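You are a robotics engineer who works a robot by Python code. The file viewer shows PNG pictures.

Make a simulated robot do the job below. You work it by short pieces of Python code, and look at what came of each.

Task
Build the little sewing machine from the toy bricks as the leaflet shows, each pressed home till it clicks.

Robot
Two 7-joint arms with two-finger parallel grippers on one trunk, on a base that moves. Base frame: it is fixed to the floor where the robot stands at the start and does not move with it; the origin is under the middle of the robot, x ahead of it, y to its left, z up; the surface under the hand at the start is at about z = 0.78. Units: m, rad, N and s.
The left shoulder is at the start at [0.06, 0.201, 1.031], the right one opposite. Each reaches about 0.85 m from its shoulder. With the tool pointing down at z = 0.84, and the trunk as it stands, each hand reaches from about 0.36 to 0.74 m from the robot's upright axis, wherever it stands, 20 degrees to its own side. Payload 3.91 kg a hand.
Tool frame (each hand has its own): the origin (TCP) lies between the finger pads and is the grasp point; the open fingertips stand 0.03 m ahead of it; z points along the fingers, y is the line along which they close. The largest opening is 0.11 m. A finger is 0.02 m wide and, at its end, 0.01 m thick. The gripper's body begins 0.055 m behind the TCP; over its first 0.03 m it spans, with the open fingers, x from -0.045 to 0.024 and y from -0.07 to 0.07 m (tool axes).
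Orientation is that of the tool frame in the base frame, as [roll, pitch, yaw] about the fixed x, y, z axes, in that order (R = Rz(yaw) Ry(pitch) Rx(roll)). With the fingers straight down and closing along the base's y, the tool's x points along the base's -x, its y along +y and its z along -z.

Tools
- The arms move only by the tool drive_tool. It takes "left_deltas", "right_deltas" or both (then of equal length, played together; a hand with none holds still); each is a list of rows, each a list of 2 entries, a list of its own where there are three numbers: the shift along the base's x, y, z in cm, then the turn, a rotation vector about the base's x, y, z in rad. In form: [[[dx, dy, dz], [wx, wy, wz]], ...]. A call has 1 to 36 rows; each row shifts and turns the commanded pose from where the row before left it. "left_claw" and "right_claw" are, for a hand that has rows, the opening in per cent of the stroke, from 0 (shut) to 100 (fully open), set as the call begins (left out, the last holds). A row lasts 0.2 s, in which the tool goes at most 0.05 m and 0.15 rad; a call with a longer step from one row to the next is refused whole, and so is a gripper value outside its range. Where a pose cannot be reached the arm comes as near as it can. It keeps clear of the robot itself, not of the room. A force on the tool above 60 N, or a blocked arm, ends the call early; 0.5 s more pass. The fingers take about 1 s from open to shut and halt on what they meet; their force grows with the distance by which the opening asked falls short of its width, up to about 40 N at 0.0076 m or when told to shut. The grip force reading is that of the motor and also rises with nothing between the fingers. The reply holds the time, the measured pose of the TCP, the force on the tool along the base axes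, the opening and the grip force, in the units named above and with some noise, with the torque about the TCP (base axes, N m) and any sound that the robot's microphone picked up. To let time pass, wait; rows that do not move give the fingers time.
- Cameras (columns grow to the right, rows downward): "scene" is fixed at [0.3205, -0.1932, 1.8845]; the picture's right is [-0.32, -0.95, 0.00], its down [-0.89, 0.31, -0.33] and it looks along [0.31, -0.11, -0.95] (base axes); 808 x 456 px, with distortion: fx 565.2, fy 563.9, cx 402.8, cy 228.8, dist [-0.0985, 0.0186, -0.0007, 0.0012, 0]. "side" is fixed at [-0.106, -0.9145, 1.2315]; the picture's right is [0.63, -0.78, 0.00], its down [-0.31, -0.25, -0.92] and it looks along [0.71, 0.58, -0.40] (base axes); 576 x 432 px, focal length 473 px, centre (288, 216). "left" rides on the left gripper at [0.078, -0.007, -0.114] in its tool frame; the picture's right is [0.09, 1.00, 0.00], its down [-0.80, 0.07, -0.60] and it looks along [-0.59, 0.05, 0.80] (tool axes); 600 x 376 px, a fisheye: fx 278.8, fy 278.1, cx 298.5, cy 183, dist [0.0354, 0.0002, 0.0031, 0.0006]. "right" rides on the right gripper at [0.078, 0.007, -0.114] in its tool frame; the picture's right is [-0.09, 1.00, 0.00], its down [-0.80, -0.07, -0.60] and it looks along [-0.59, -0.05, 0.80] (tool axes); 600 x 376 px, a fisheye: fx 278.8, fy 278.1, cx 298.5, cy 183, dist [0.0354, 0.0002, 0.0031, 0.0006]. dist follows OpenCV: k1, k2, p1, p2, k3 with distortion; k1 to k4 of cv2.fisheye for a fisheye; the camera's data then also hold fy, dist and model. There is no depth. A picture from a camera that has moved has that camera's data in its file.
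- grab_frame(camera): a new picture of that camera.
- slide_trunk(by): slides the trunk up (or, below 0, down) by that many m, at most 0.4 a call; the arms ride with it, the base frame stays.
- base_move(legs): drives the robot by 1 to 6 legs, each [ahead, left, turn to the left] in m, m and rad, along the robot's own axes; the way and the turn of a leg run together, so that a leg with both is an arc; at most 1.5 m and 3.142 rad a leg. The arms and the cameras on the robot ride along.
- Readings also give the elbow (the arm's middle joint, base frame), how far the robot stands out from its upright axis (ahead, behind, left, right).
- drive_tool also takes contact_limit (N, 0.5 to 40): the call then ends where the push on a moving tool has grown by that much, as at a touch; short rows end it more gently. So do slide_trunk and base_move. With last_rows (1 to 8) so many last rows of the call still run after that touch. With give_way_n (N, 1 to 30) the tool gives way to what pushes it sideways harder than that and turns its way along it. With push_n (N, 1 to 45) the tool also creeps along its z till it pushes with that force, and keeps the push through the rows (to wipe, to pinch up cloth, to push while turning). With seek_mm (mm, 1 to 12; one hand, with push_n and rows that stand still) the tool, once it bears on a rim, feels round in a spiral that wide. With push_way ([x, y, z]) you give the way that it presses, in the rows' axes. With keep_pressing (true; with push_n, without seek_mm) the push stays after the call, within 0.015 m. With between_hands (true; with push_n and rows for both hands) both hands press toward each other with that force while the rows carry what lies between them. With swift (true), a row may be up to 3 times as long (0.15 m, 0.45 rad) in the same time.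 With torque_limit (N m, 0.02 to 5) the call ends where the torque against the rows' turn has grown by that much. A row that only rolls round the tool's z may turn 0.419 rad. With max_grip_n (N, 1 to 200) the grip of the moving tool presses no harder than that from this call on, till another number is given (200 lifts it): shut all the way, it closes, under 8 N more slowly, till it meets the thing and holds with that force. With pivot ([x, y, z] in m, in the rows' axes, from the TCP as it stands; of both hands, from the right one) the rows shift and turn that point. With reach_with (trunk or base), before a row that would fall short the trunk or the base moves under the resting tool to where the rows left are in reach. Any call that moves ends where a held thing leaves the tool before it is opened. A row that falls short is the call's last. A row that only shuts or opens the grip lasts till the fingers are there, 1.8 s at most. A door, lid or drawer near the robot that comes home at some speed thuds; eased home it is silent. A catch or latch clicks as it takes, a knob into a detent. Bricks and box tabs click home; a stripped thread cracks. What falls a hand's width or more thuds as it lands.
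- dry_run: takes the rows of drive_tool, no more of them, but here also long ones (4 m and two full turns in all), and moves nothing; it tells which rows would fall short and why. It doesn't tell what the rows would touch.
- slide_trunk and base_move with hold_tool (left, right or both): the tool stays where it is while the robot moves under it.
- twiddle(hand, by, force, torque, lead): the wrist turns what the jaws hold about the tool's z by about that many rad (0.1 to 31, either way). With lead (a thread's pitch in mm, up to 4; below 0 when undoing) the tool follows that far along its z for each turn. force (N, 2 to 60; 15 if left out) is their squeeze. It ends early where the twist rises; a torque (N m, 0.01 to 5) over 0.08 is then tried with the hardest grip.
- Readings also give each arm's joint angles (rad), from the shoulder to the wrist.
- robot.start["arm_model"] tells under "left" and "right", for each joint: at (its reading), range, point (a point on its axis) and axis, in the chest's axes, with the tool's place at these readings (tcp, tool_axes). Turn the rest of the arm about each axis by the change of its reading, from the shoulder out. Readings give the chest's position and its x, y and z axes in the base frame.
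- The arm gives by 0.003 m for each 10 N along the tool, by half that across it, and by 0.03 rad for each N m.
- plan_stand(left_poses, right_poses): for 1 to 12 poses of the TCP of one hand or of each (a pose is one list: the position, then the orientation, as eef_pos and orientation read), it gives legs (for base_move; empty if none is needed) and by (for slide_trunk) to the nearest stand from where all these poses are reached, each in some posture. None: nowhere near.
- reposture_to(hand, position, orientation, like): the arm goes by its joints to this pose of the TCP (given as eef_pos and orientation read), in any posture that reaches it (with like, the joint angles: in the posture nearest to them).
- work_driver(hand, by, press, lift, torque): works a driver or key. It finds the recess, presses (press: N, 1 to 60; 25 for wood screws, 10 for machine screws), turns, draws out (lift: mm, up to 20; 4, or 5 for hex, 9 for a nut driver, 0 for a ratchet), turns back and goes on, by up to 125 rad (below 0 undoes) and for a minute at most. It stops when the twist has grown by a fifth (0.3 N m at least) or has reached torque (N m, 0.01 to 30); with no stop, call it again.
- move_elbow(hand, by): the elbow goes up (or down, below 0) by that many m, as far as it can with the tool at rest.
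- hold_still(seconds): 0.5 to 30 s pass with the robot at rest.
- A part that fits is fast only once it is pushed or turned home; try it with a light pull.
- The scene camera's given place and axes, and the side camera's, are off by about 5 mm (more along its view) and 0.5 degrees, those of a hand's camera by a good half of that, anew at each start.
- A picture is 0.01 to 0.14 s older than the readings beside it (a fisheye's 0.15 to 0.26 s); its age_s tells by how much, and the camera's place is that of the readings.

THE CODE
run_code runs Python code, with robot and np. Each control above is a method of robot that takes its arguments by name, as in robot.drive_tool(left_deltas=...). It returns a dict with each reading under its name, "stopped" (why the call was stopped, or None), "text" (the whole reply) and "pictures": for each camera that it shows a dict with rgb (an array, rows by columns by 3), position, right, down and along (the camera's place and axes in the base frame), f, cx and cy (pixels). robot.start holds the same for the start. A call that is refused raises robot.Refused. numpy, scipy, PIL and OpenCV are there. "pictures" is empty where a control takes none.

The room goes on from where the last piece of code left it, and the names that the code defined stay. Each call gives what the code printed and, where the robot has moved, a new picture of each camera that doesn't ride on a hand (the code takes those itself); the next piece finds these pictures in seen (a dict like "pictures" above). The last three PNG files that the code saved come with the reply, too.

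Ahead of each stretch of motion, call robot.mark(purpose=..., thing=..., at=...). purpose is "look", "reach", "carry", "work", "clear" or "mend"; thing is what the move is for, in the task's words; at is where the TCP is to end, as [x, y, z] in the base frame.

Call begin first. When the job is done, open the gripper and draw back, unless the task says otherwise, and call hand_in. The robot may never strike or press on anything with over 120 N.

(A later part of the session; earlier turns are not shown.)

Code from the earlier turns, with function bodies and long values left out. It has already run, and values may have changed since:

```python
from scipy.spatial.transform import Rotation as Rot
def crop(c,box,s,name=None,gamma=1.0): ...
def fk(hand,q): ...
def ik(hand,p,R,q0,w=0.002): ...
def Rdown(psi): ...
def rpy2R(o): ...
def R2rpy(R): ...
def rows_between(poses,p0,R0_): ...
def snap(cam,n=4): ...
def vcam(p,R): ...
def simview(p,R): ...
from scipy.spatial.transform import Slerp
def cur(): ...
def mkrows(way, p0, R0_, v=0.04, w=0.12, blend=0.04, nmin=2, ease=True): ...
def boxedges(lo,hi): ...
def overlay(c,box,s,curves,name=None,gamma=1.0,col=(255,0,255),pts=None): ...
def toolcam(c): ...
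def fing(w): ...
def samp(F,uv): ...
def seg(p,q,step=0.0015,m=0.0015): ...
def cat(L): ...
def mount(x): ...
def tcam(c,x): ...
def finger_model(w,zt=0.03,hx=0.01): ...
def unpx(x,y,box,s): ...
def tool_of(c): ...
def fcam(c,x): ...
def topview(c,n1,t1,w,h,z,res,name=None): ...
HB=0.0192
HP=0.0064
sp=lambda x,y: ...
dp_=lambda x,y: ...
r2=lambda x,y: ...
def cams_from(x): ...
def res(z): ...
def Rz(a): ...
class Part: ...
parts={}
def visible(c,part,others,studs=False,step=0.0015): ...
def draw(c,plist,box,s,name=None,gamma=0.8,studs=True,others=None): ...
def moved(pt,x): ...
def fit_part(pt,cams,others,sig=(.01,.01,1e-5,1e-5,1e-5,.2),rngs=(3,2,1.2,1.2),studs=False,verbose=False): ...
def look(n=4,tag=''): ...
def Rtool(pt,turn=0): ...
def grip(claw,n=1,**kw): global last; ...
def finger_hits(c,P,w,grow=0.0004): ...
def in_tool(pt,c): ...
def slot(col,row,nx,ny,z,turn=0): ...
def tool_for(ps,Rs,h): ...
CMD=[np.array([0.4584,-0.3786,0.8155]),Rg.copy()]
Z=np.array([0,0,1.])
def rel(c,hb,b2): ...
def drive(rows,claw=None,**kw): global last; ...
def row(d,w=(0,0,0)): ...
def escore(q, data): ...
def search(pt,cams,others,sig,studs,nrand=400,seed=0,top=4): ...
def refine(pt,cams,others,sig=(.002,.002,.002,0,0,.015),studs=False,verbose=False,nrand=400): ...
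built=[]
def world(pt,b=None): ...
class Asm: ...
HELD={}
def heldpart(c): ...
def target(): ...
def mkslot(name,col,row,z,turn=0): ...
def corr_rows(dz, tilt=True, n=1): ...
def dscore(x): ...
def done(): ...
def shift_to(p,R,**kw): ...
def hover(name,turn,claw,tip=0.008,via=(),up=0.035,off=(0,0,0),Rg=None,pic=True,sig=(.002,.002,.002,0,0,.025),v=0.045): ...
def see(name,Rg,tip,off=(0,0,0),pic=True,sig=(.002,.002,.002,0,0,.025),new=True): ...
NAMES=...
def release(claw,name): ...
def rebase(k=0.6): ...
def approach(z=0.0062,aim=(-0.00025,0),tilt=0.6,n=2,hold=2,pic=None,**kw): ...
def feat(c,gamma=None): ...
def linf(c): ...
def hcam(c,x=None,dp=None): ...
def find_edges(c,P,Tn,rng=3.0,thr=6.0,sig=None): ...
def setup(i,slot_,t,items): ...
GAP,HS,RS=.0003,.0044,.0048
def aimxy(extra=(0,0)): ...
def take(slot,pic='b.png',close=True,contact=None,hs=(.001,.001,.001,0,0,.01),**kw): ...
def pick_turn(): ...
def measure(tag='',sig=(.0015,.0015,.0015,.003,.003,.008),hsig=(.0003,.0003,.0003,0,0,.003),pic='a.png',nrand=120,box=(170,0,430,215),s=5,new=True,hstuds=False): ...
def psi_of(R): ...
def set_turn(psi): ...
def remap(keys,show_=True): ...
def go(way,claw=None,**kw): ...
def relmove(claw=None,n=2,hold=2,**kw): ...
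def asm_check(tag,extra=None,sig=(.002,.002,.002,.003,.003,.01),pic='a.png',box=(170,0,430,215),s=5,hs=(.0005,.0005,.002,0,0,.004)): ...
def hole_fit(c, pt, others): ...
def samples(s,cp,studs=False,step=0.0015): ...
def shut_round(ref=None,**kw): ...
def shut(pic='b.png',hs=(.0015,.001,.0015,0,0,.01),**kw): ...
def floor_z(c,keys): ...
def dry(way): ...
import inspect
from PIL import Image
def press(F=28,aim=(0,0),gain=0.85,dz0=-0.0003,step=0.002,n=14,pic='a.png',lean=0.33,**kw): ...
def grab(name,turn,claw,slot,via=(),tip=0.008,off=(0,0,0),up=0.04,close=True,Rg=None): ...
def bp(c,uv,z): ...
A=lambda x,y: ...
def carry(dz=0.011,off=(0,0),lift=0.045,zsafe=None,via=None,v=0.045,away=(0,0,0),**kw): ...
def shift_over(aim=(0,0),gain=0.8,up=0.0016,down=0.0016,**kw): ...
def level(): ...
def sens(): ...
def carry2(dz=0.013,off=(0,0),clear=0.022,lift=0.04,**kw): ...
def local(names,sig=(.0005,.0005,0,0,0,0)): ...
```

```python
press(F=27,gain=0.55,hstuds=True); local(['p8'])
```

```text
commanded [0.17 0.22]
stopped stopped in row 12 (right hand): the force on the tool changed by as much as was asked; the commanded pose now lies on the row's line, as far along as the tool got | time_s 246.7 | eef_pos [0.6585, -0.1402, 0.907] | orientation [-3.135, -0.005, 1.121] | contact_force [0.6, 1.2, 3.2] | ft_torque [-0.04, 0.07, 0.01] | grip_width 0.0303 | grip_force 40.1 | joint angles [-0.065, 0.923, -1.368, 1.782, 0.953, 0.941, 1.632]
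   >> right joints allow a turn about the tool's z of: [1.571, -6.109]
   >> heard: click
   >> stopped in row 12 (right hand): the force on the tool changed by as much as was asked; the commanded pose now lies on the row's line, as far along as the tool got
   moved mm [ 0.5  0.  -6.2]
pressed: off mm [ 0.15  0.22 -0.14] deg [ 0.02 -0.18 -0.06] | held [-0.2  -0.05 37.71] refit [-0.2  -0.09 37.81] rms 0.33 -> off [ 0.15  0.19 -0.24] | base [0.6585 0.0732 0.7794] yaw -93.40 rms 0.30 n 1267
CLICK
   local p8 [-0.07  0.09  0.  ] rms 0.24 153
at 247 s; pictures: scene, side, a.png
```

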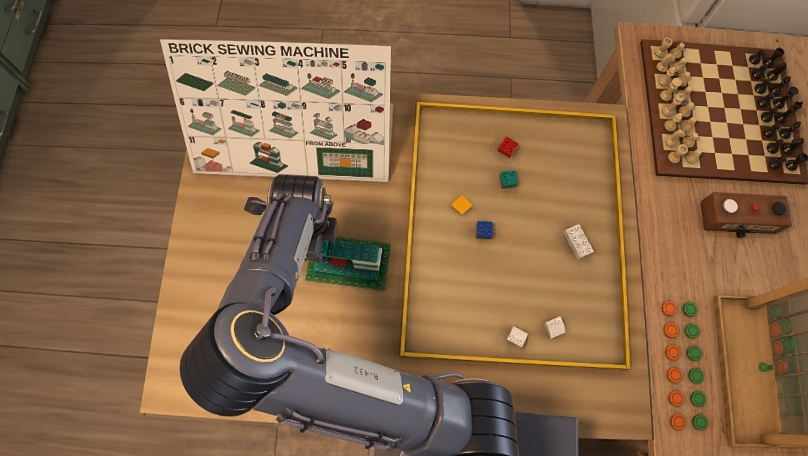

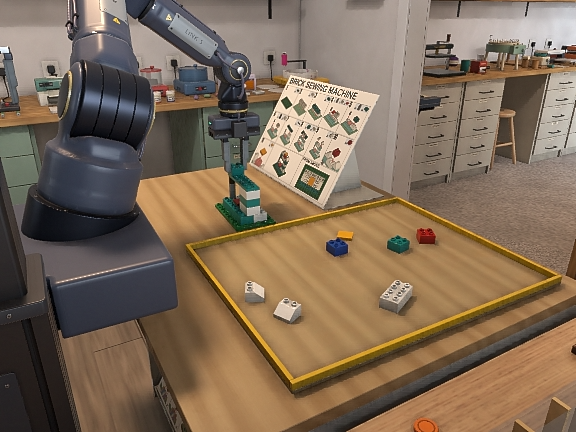

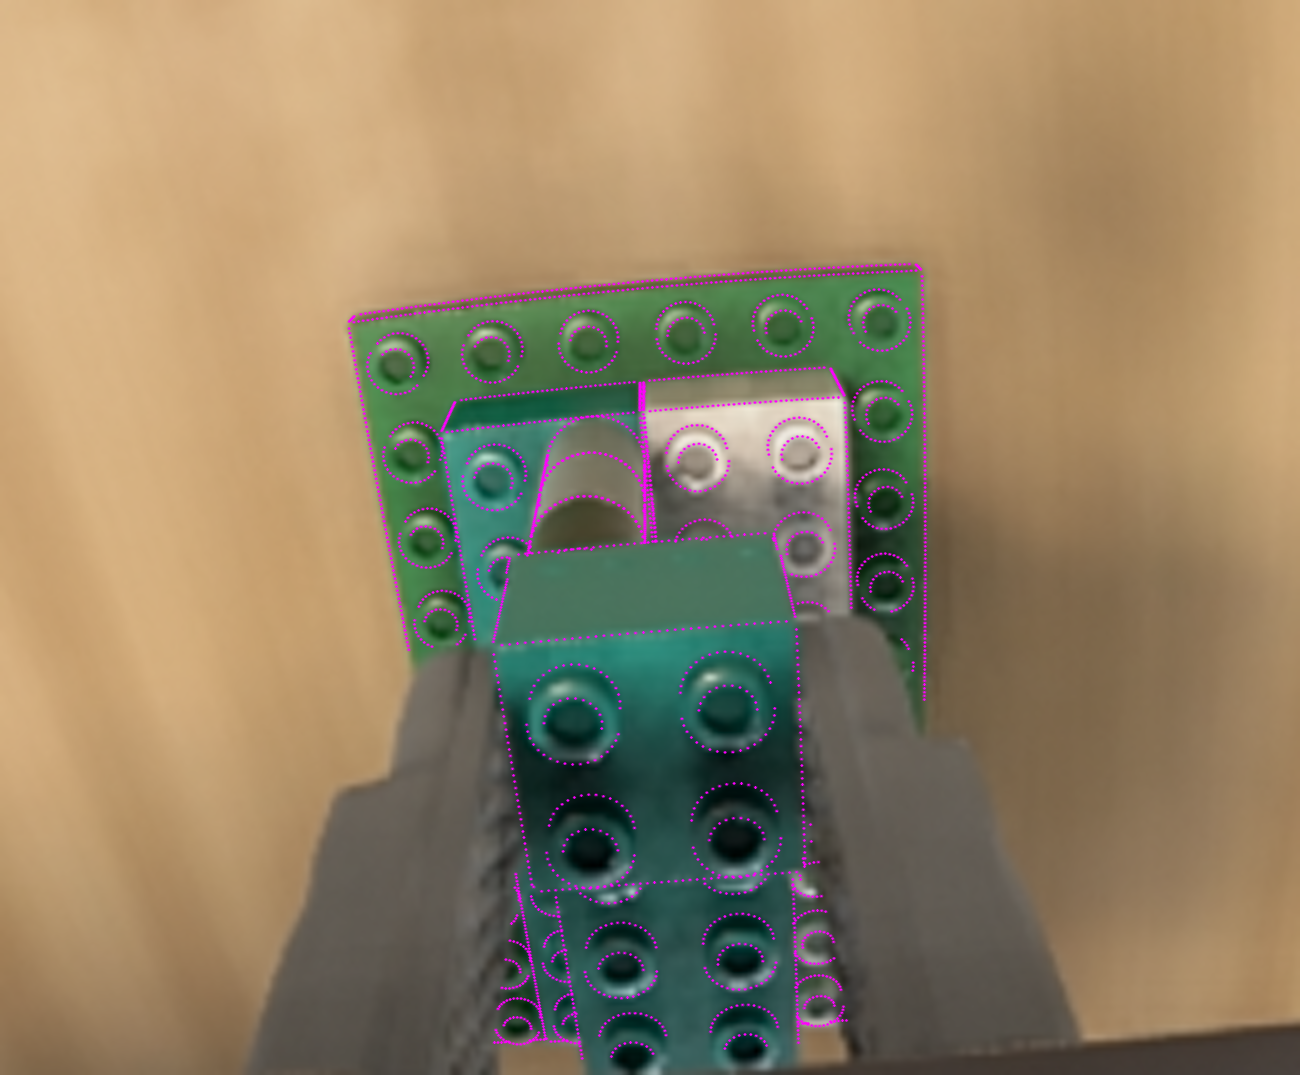

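```python
def exit_via(name,up=0.035,Rg=None):
    # rise, then keep that height on the straight way to the part till clear of the tower
    b=parts['base']; p1=CMD[0]+Z*up; u=(parts[name].p-p1)*[1,1,0]; L=np.linalg.norm(u); u/=L
    ss=np.linspace(0,L,200); loc=np.array([(p1+u*s-b.p)@b.R for s in ss]); near=(np.abs(loc[:,0])<0.064+0.04)&(np.abs(loc[:,1])<0.016+0.055)
    s=ss[np.argmin(near)]; Rm=CMD[1] if Rg is None else Slerp([0,1],Rot.from_matrix([CMD[1],Rg]))(0.8*s/L).as_matrix()
    return [(p1,CMD[1]),(p1+u*s,Rm)]
release(45,'t2a'); done(); rebase(0.5)
grab('w4c',0,45,mkslot('w4c',3,2,4*HB+HP),via=exit_via('w4c',0.038,Rtool(parts['w4c'],0)),up=0.045)
```

```text
stopped None | time_s 247.5 | eef_pos [0.6576, -0.1419, 0.9066] | orientation [-3.135, -0.003, 1.121] | contact_force [-0.1, -0.1, -0.6] | ft_torque [-0.01, 0.03, 0.02] | grip_width 0.0495 | grip_force 0.0 | joint angles [-0.061, 0.923, -1.367, 1.785, 0.955, 0.937, 1.628]
   >> right joints allow a turn about the tool's z of: [1.571, -6.109]
   moved mm [-0.2 -1.9 -0.4]
pick psi 27
stopped None | time_s 251.7 | eef_pos [0.5237, -0.6396, 0.8229] | orientation [3.14, 0.001, 0.081] | contact_force [-0.4, -0.4, 0.5] | ft_torque [0.0, 0.01, 0.01] | grip_width 0.0495 | grip_force 0.3 | joint angles [1.475, 0.951, -1.051, 1.625, 1.286, 1.023, 1.276]
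   >> right joints allow a turn about the tool's z of: [1.745, -4.887]
   err mm (n,t,z) [-1.  -1.3 -1.1] mrad [-2.  1.  2.]
stopped None | time_s 252.7 | eef_pos [0.5234, -0.6398, 0.8225] | orientation [3.14, 0.005, 0.081] | contact_force [-0.1, 0.9, 0.8] | ft_torque [-0.01, 0.0, 0.0] | grip_width 0.0304 | grip_force 40.2 | joint angles [1.477, 0.953, -1.052, 1.623, 1.283, 1.023, 1.278]
   >> right joints allow a turn about the tool's z of: [1.745, -4.887]
   moved mm [-0.2 -0.3 -0.4]
held [ 2.7  -0.07 36.6 ] rms 0.29 335 bottom z 0.7859 | edges only [ 2.75 -0.05 36.4 ]
at 253 s; pictures: scene, side, b.png
```

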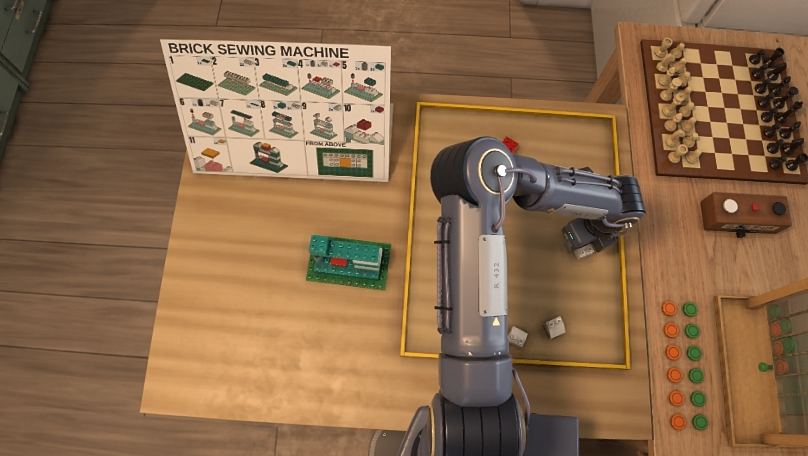

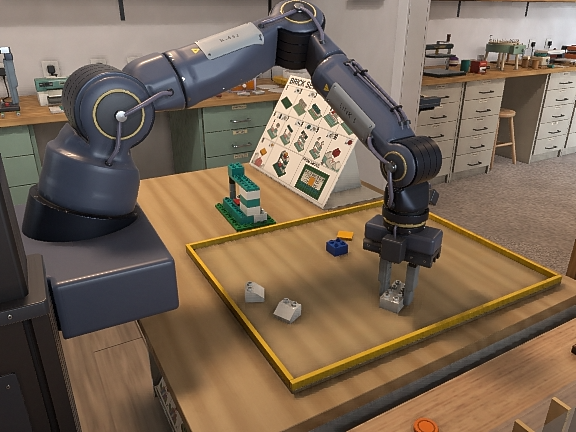

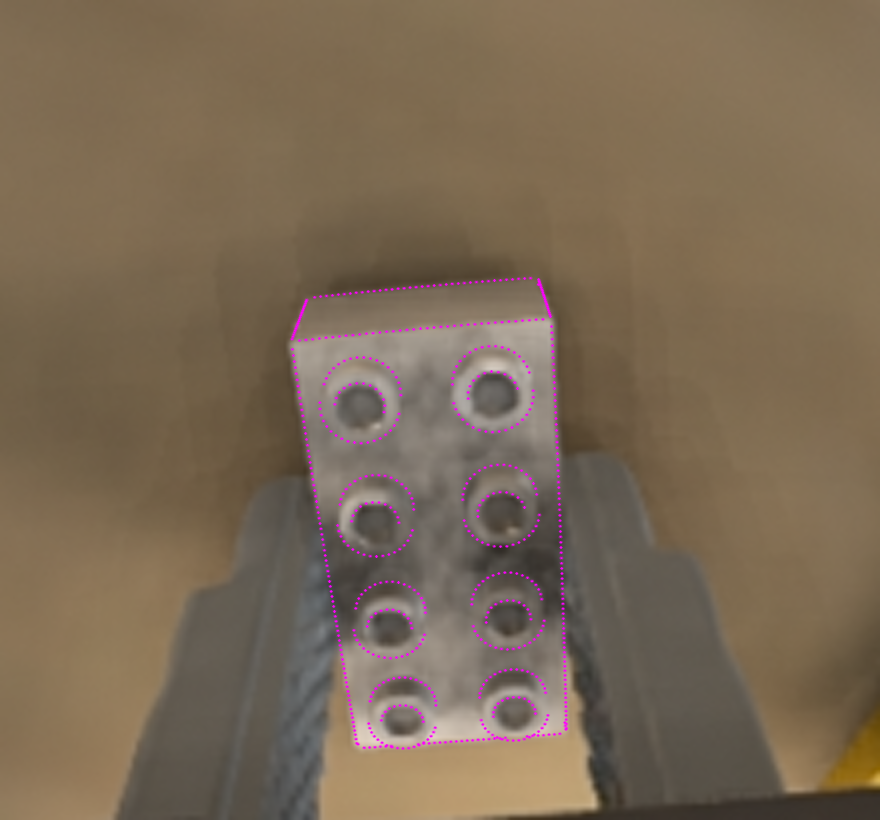

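```python
set_turn(87); carry2(off=(0.005,0),dz=0.013,hstuds=True); local(['t2a','p8'])
```

```text
psi now 27 -> at place 87
stopped None | time_s 256.0 | eef_pos [0.634, -0.1873, 0.9187] | orientation [-3.141, -0.004, 1.119] | contact_force [-1.0, -0.5, -0.1] | ft_torque [0.01, 0.01, 0.02] | grip_width 0.0304 | grip_force 40.0 | joint angles [-0.075, 0.817, -1.412, 1.922, 0.92, 0.874, 1.513]
   >> right joints allow a turn about the tool's z of: [1.745, -5.585]
   err mm (n,t,z) [-0.5  1.8  0.1] mrad [ 4. -1. -4.]
hover: off mm [ 0.57 -1.05 12.79] deg [ 0.2   0.01 -0.18] | held [ 2.7  -0.07 36.6 ] refit [ 2.5  -0.07 36.93] rms 0.30 -> off [ 0.77 -1.05 12.46] | base [0.6584 0.0711 0.7797] yaw -93.47 rms 0.42 n 1293
   local p8 [-2.19  0.01 -0.01] rms 0.43 70
   local t2a [0.08 0.05 0.  ] rms 0.29 192
at 256 s; pictures: scene, side, a.png
```

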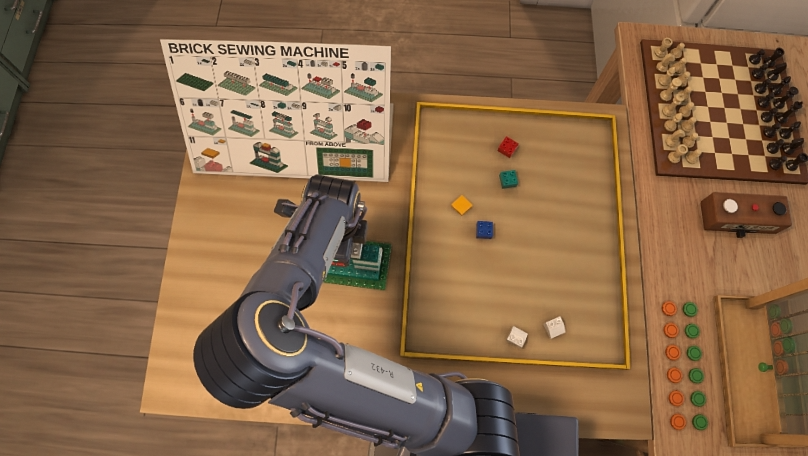

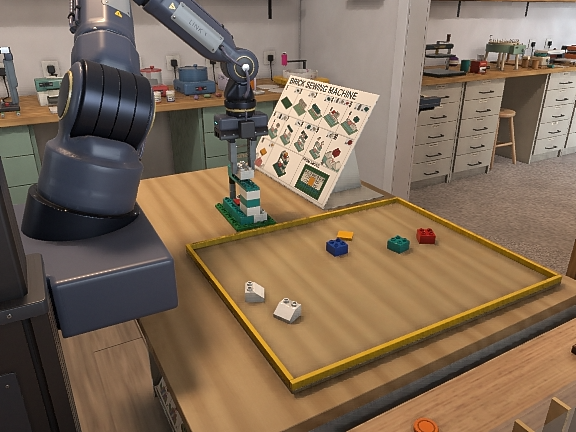

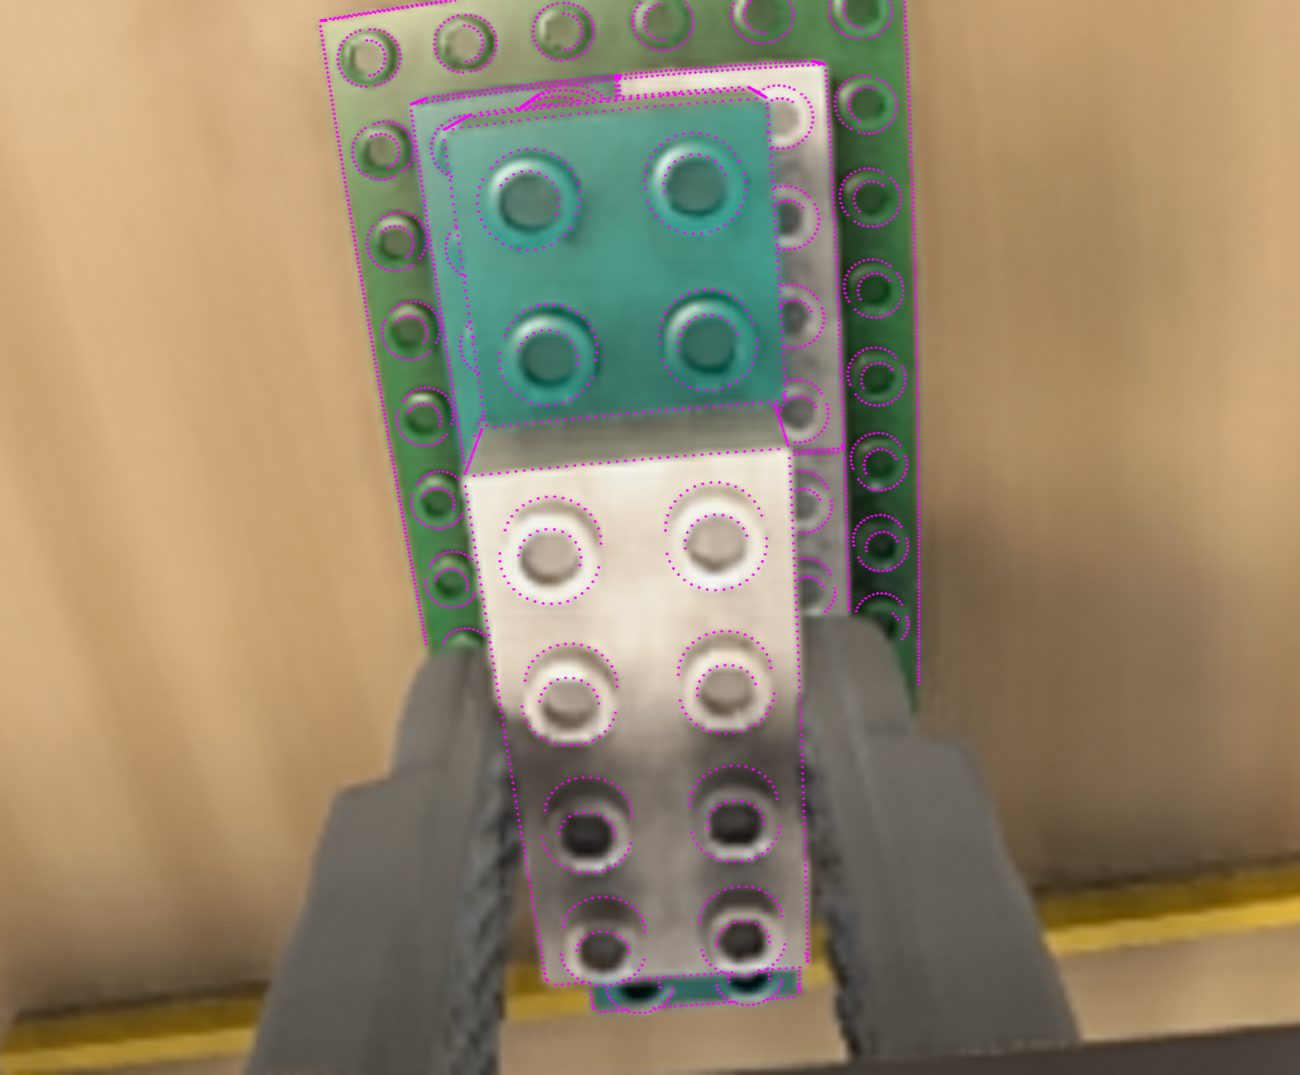

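```python
HELD['t']=0.5*(HELD['t']+HELD['refit'][0])
measure('again',hstuds=True,pic=None,nrand=250); local(['t2a'])
HELD['e'][:2]=(HELD['e'][:2]-[0.0006,0])*0.7
approach(z=0.0072,aim=(0,0),hstuds=True,tilt=0.3); local(['t2a'])
```

```text
again: off mm [ 0.67 -1.06 12.63] deg [ 0.2  -0.01 -0.17] | held [ 2.6  -0.07 36.77] refit [ 2.5  -0.07 36.93] rms 0.30 -> off [ 0.77 -1.06 12.47] | base [0.6584 0.0711 0.7797] yaw -93.48 rms 0.41 n 1294
   local t2a [0.07 0.04 0.  ] rms 0.31 192
stopped None | time_s 256.9 | eef_pos [0.6352, -0.1872, 0.9127] | orientation [-3.138, -0.003, 1.128] | contact_force [-1.2, -1.1, 0.3] | ft_torque [0.04, 0.02, -0.02] | grip_width 0.0304 | grip_force 40.1 | joint angles [-0.056, 0.822, -1.393, 1.922, 0.929, 0.862, 1.496]
   >> right joints allow a turn about the tool's z of: [1.745, -6.109]
   moved mm [ 1.1  0.5 -6. ]
near: off mm [ 1.63 -0.39  6.03] deg [0.16 0.   0.32] | held [ 2.6  -0.07 36.77] refit [ 2.44 -0.08 37.01] rms 0.30 -> off [ 1.79 -0.39  5.79] | base [0.6586 0.0725 0.7803] yaw -93.45 rms 0.43 n 1264
   local t2a [0.12 0.09 0.  ] rms 0.39 185
at 257 s; pictures: scene, side
```

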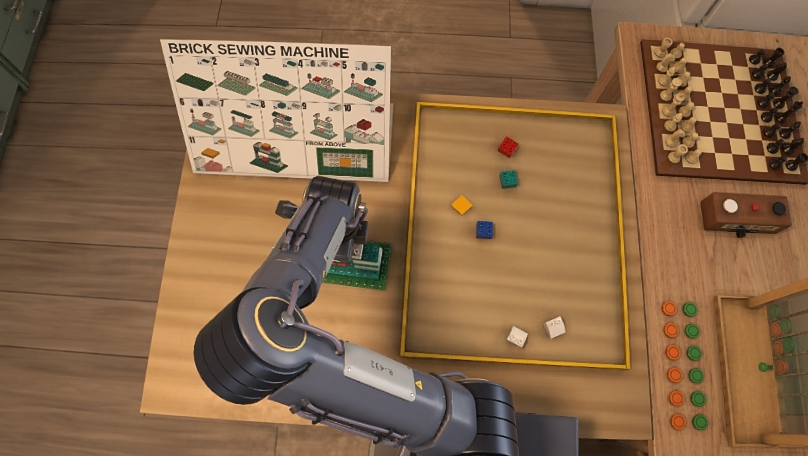

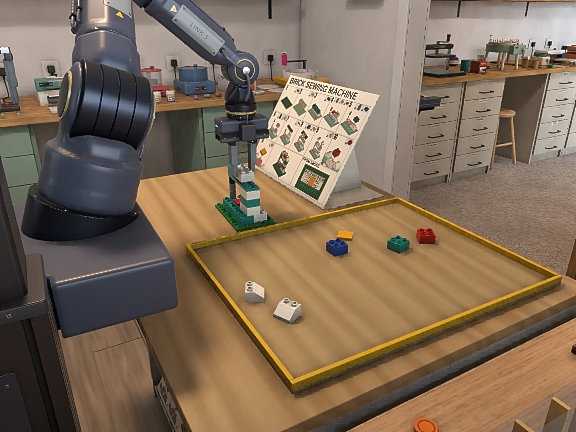

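```python
c=HELD['c']; A=Asm(parts['base'],built)
a1=draw(c,[HELD['h'],A],(240,0,360,215),5); a2=crop(c,(240,0,360,215),5); Image.fromarray(np.hstack([a1,a2])).save('a.png')
for i in range(4):
    r=robot.grab_frame(camera='side'); print([k for k in r if 'force' in k], r.get('right_contact_force'))
```

```text
[] None
[] None
[] None
[] None
at 257 s; pictures: a.png
```

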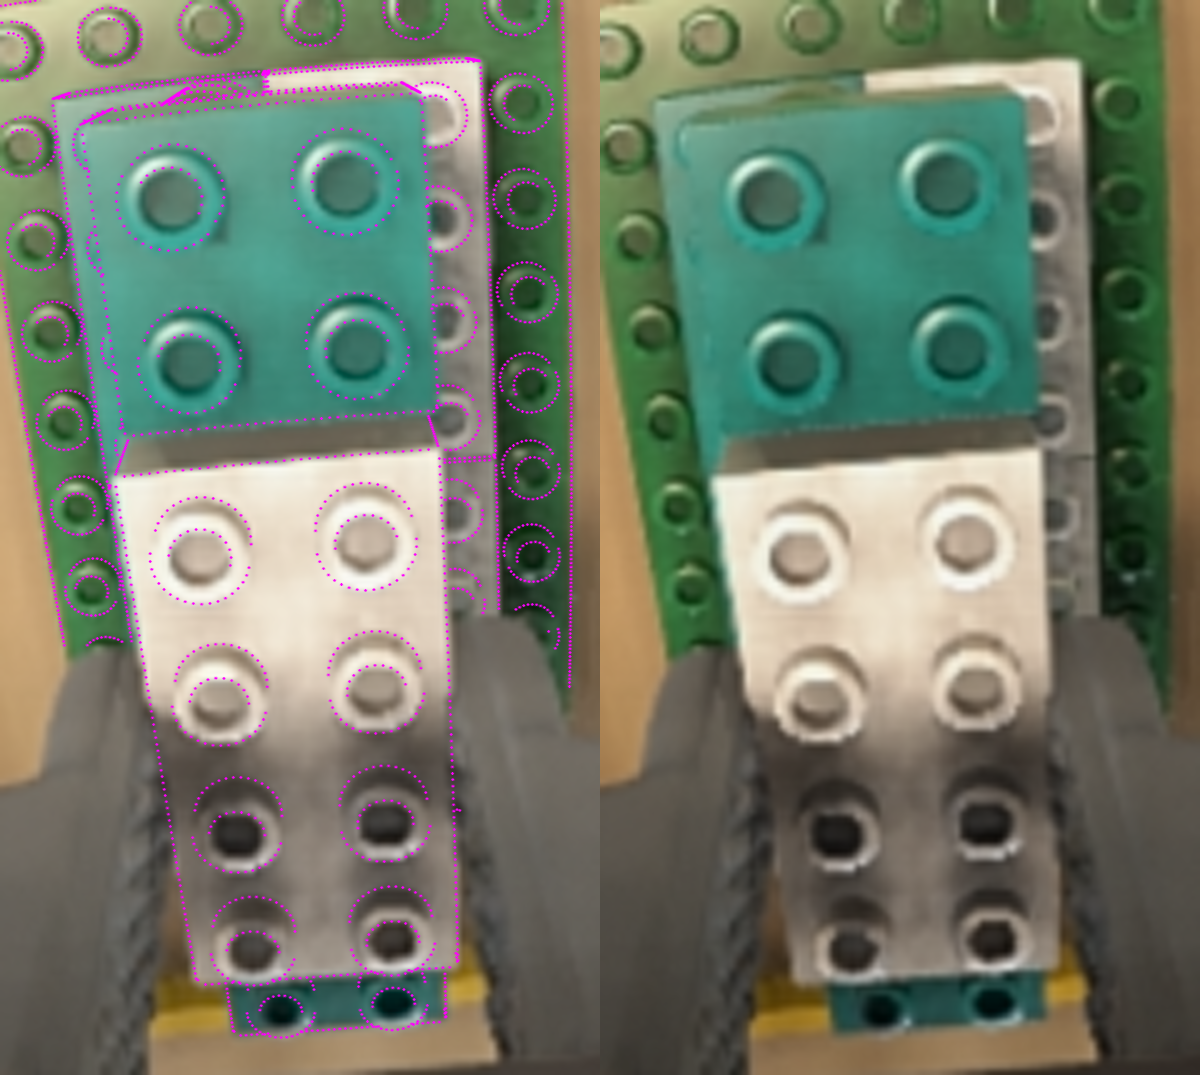

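```python
HELD['e'][:2]=np.array([0.0010,-0.00035]); HELD['w'][2]*=0.6
approach(z=0.0048,aim=(0,0),hstuds=True,tilt=0,n=1); local(['t2a'])
```

```text
stopped None | time_s 257.6 | eef_pos [0.6356, -0.1873, 0.9117] | orientation [-3.138, -0.004, 1.117] | contact_force [0.4, -0.4, -0.2] | ft_torque [-0.01, 0.0, 0.0] | grip_width 0.0304 | grip_force 39.9 | joint angles [-0.052, 0.826, -1.391, 1.918, 0.93, 0.864, 1.504]
   >> right joints allow a turn about the tool's z of: [1.745, -6.109]
   moved mm [ 0.4  0.1 -1. ]
near: off mm [0.64 0.5  5.3 ] deg [0.21 0.06 0.31] | held [ 2.6  -0.07 36.77] refit [ 2.4  -0.07 37.08] rms 0.30 -> off [0.83 0.5  4.98] | base [0.658  0.0716 0.7801] yaw -94.07 rms 0.42 n 1315
   local t2a [0.14 0.13 0.  ] rms 0.39 190
at 258 s; pictures: scene, side
```

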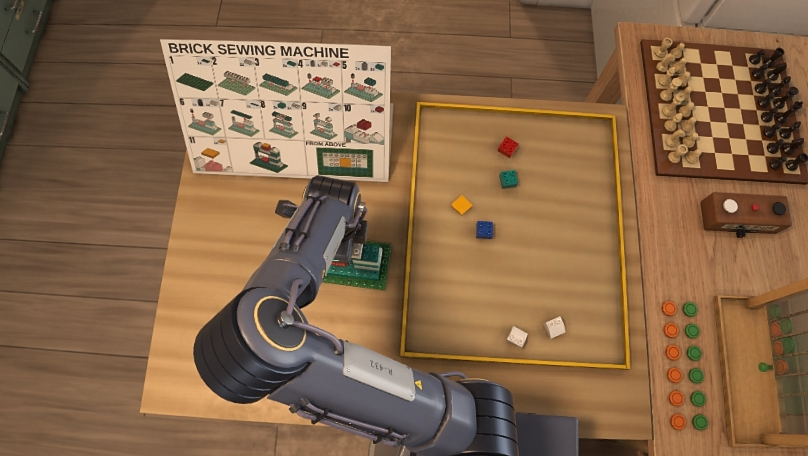

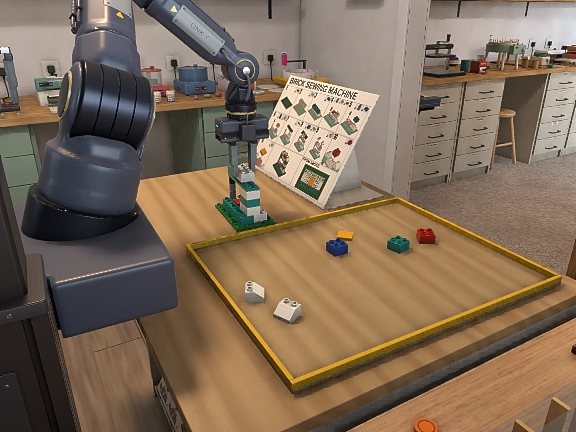

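```python
HELD['w'][2]*=0.8
press(F=28,gain=0.7,aim=(0.0001,0.0),hstuds=True); local(['t2a'])
```

```text
commanded [-0.38 -0.35]
stopped stopped in row 9 (right hand): the force on the tool changed by as much as was asked; the commanded pose now lies on the row's line, as far along as the tool got | time_s 260.0 | eef_pos [0.6361, -0.1879, 0.9103] | orientation [-3.136, -0.004, 1.119] | contact_force [0.7, 0.7, 1.4] | ft_torque [-0.01, -0.02, 0.0] | grip_width 0.0304 | grip_force 39.9 | joint angles [-0.045, 0.826, -1.381, 1.916, 0.932, 0.859, 1.504]
   >> right joints allow a turn about the tool's z of: [1.745, -6.109]
   >> stopped in row 9 (right hand): the force on the tool changed by as much as was asked; the commanded pose now lies on the row's line, as far along as the tool got
   moved mm [ 0.7 -0.4 -1.4]
pressed: off mm [0.27 0.11 2.97] deg [ 0.1  -0.03 -0.13] | held [ 2.6  -0.07 36.77] refit [ 2.39 -0.07 37.08] rms 0.30 -> off [0.48 0.12 2.66] | base [0.659 0.071 0.781] yaw -93.52 rms 0.43 n 1303
NO CLICK
   local t2a [0.14 0.13 0.  ] rms 0.40 191
at 260 s; pictures: scene, side, a.png
```

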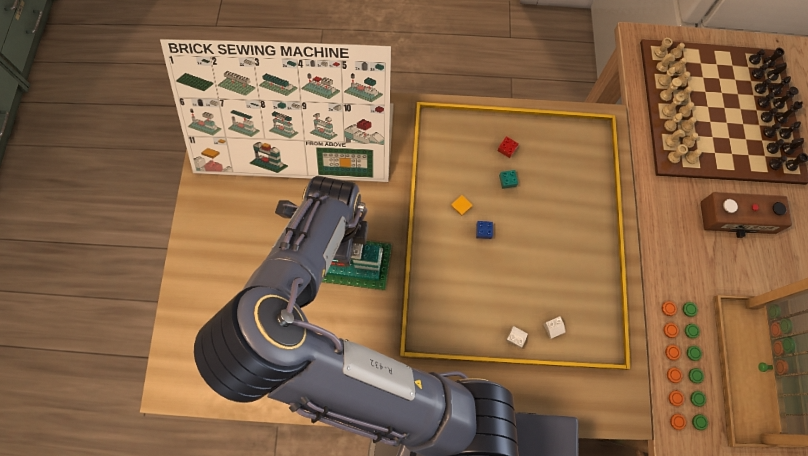

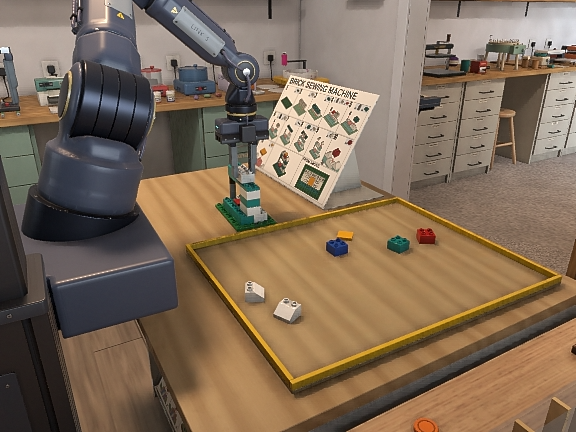

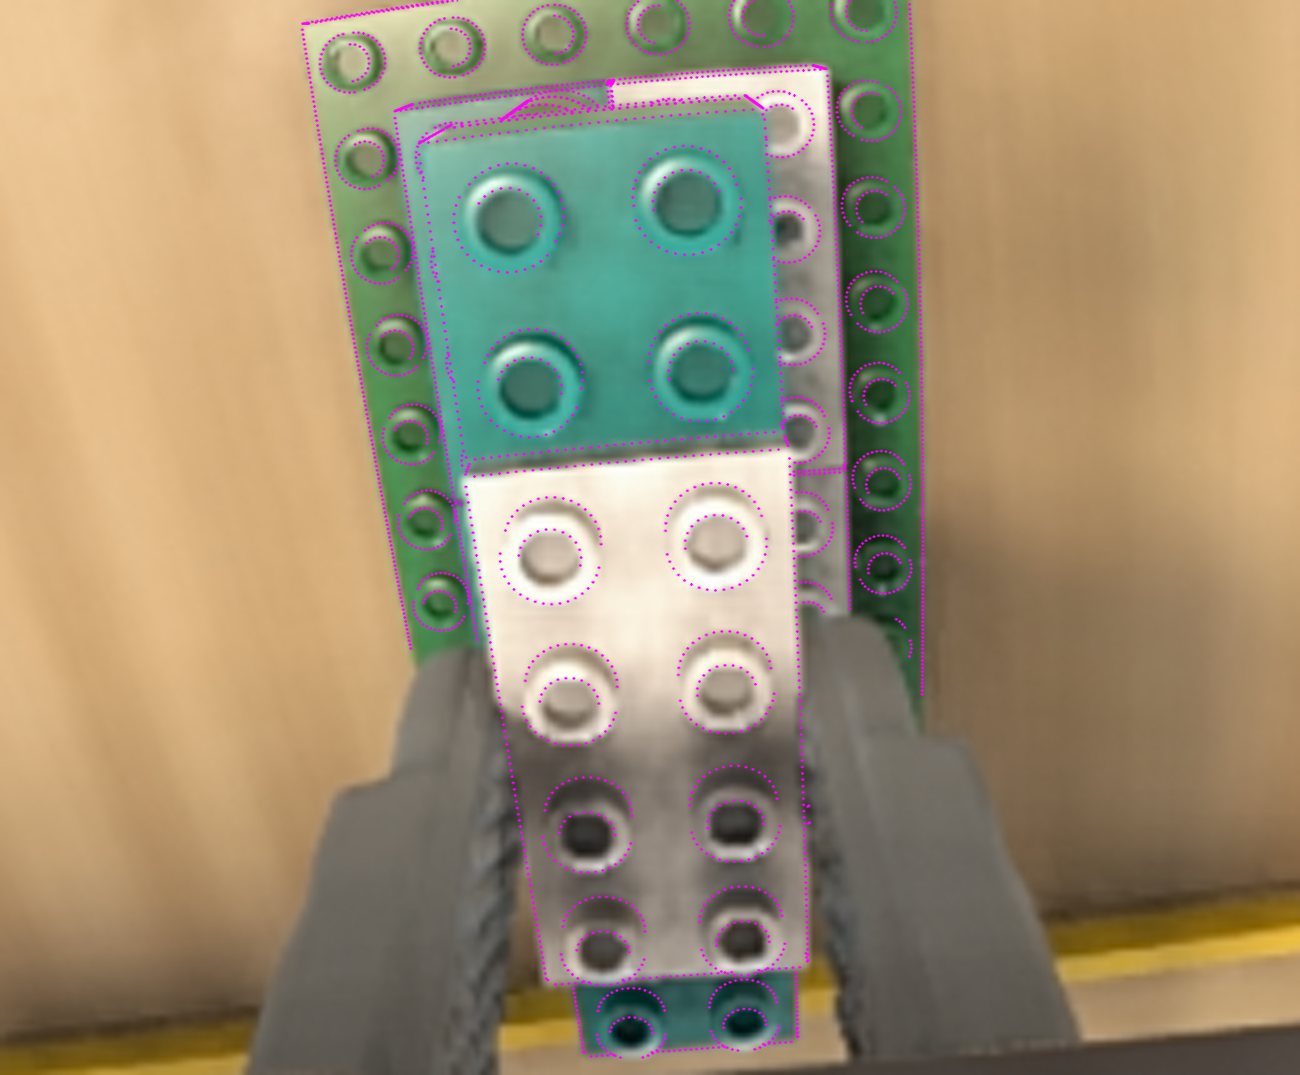

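```python
local(['t2a','p8'],sig=(.0007,.0005,.0015,0,0,0))
```

```text
local p8 [-0.05 -0.06  0.01] rms 0.21 94
   local t2a [0.12 0.13 0.1 ] rms 0.38 189
at 260 s; pictures: none, as the robot has not moved
```

```python
HELD['w'][:]=0
press(F=35,gain=0.0,hstuds=True); local(['t2a','p8'],sig=(.0007,.0005,.0015,0,0,0))
```

```text
commanded [-0. -0.]
stopped stopped in row 11 (right hand): the force on the tool changed by as much as was asked; the commanded pose now lies on the row's line, as far along as the tool got | time_s 262.8 | eef_pos [0.6357, -0.1883, 0.9063] | orientation [-3.139, 0.002, 1.117] | contact_force [1.3, -0.4, 4.1] | ft_torque [0.06, -0.02, 0.04] | grip_width 0.0304 | grip_force 40.0 | joint angles [-0.037, 0.831, -1.368, 1.913, 0.932, 0.85, 1.51]
   >> right joints allow a turn about the tool's z of: [1.745, -6.109]
   >> heard: click
   >> stopped in row 11 (right hand): the force on the tool changed by as much as was asked; the commanded pose now lies on the row's line, as far along as the tool got
   moved mm [-0.2 -0.5 -4. ]
pressed: off mm [ 0.22  0.14 -0.39] deg [ 0.2  -0.24 -0.  ] | held [ 2.6  -0.07 36.77] refit [ 2.4  -0.05 37.03] rms 0.30 -> off [ 0.42  0.16 -0.65] | base [0.6589 0.07   0.7803] yaw -93.76 rms 0.39 n 1273
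CLICK
   local p8 [-0.07 -0.01  0.11] rms 0.25 77
   local t2a [0.11 0.1  0.09] rms 0.38 175
at 263 s; pictures: scene, side, a.png
```

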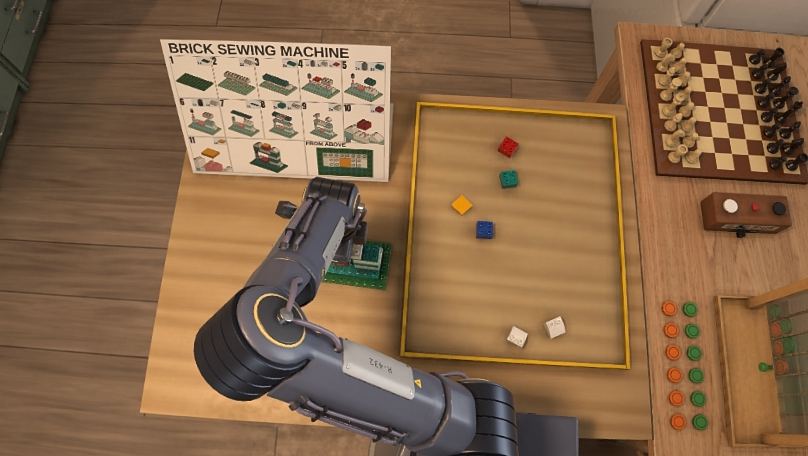

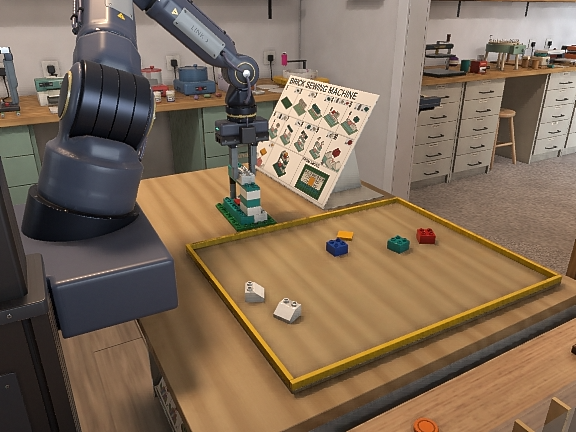

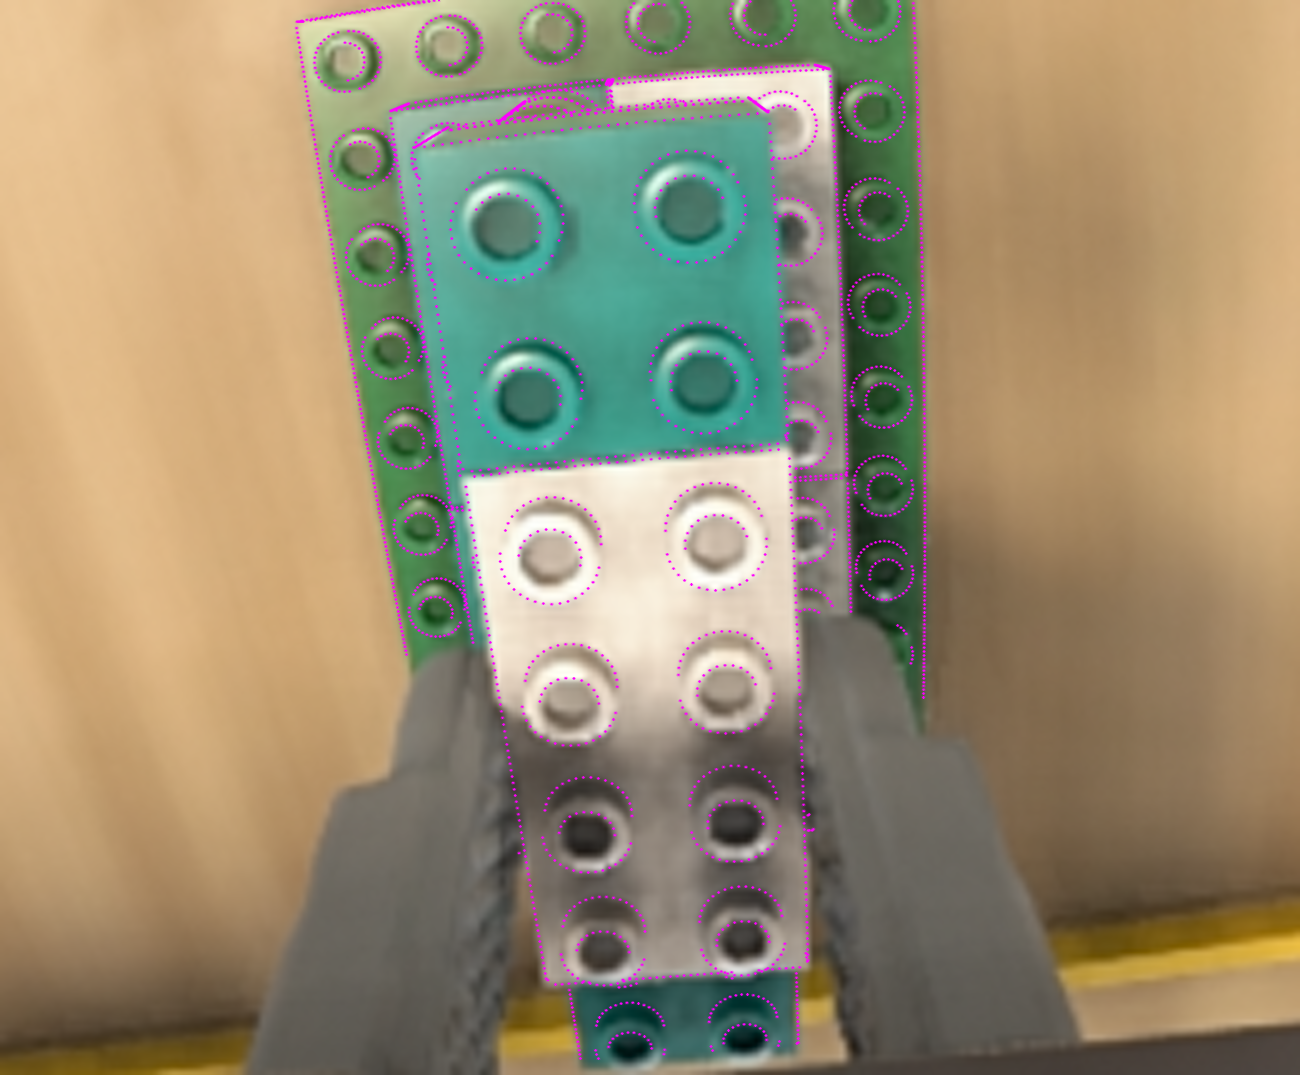

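```python
release(45,'w4c'); done(); rebase(0.5)
grab('t2b',np.pi/2,45,mkslot('t2b',7,2,4*HB+HP),via=exit_via('t2b',0.038,Rtool(parts['t2b'],np.pi/2)),up=0.045)
```

```text
stopped None | time_s 263.5 | eef_pos [0.6346, -0.1868, 0.9054] | orientation [-3.139, 0.002, 1.117] | contact_force [0.5, 0.5, -0.3] | ft_torque [-0.01, -0.02, 0.0] | grip_width 0.0494 | grip_force 0.0 | joint angles [-0.037, 0.833, -1.365, 1.916, 0.935, 0.846, 1.508]
   >> right joints allow a turn about the tool's z of: [1.745, -6.109]
   moved mm [-1.6  1.  -0.9]
pick psi 102
stopped None | time_s 266.8 | eef_pos [0.6966, -0.5531, 0.8248] | orientation [3.141, -0.001, 1.395] | contact_force [0.1, -0.2, 0.3] | ft_torque [0.0, -0.01, 0.02] | grip_width 0.0494 | grip_force 0.1 | joint angles [1.237, 0.939, -0.953, 1.325, 1.018, 0.99, 0.586]
   >> right joints allow a turn about the tool's z of: [2.443, -4.712]
   err mm (n,t,z) [-2.6  0.4  0.8] mrad [ 1. -1.  3.]
stopped None | time_s 267.7 | eef_pos [0.698, -0.5529, 0.825] | orientation [-3.14, 0.0, 1.395] | contact_force [-0.8, -0.2, 0.4] | ft_torque [-0.03, 0.0, 0.06] | grip_width 0.0306 | grip_force 40.4 | joint angles [1.237, 0.939, -0.955, 1.321, 1.014, 0.991, 0.59]
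   >> right joints allow a turn about the tool's z of: [2.443, -4.712]
   moved mm [1.2 0.7 0.2]
held [ 0.79 -0.09 38.23] rms 0.23 212 bottom z 0.7868 | edges only [ 0.86 -0.05 38.02]
at 268 s; pictures: scene, side, b.png
```

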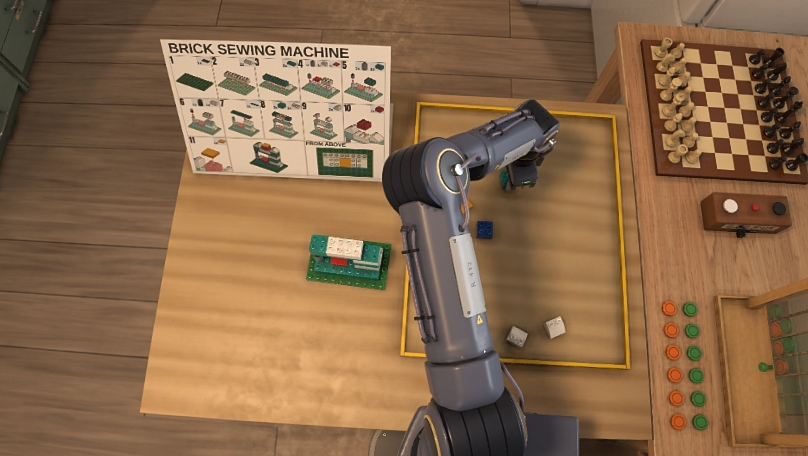

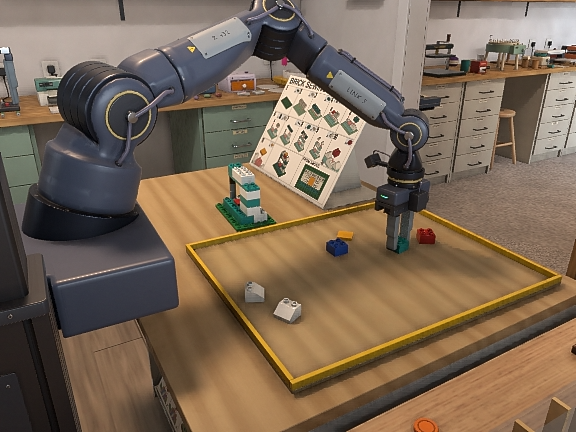

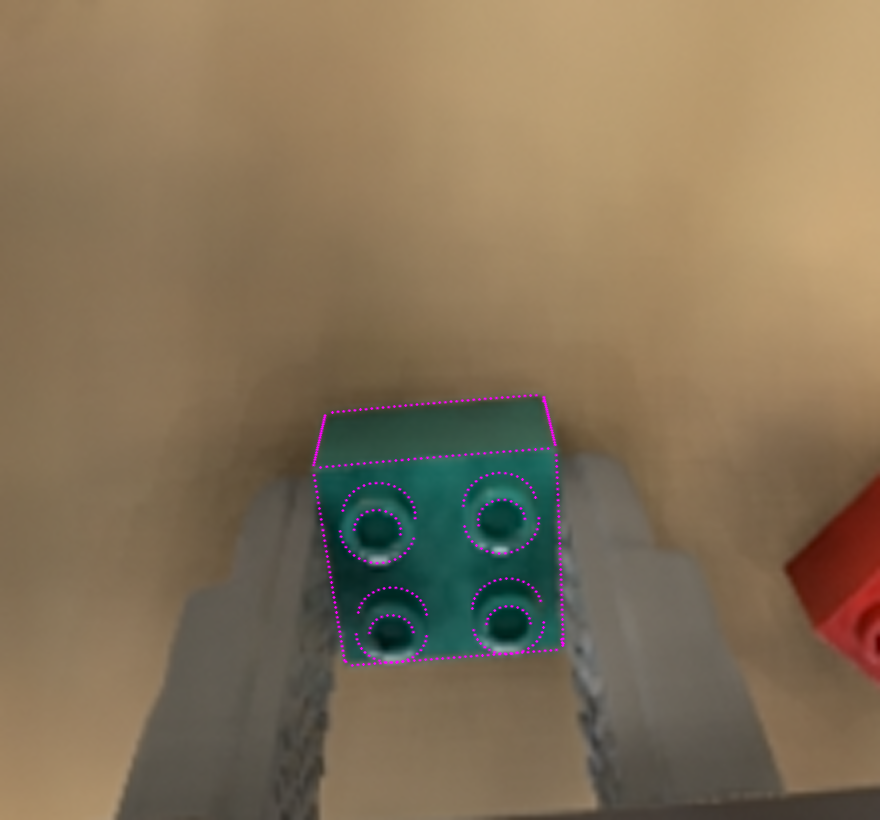

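```python
set_turn(87); carry2(off=(0.007,0),dz=0.013,hstuds=True,clear=0.015); local(['w4c'])
```

```text
psi now 102 -> at place 86
stopped None | time_s 270.4 | eef_pos [0.6102, -0.237, 0.9199] | orientation [3.14, -0.004, 1.112] | contact_force [-0.2, -0.3, -0.5] | ft_torque [0.01, -0.01, 0.03] | grip_width 0.0306 | grip_force 40.3 | joint angles [-0.033, 0.714, -1.436, 2.04, 0.899, 0.794, 1.374]
   >> right joints allow a turn about the tool's z of: [1.92, -5.411]
   err mm (n,t,z) [-0.9 -2.  -1.3] mrad [ 3. -3. -4.]
hover: off mm [ 9.07 -0.66 11.86] deg [ 0.47  0.03 -0.28] | held [ 0.79 -0.09 38.23] refit [ 0.82 -0.07 38.22] rms 0.28 -> off [ 9.04 -0.65 11.87] | base [0.6583 0.0705 0.7804] yaw -93.71 rms 0.32 n 964
   local w4c [0.01 0.01 0.  ] rms 0.29 238
at 270 s; pictures: scene, side, a.png
```

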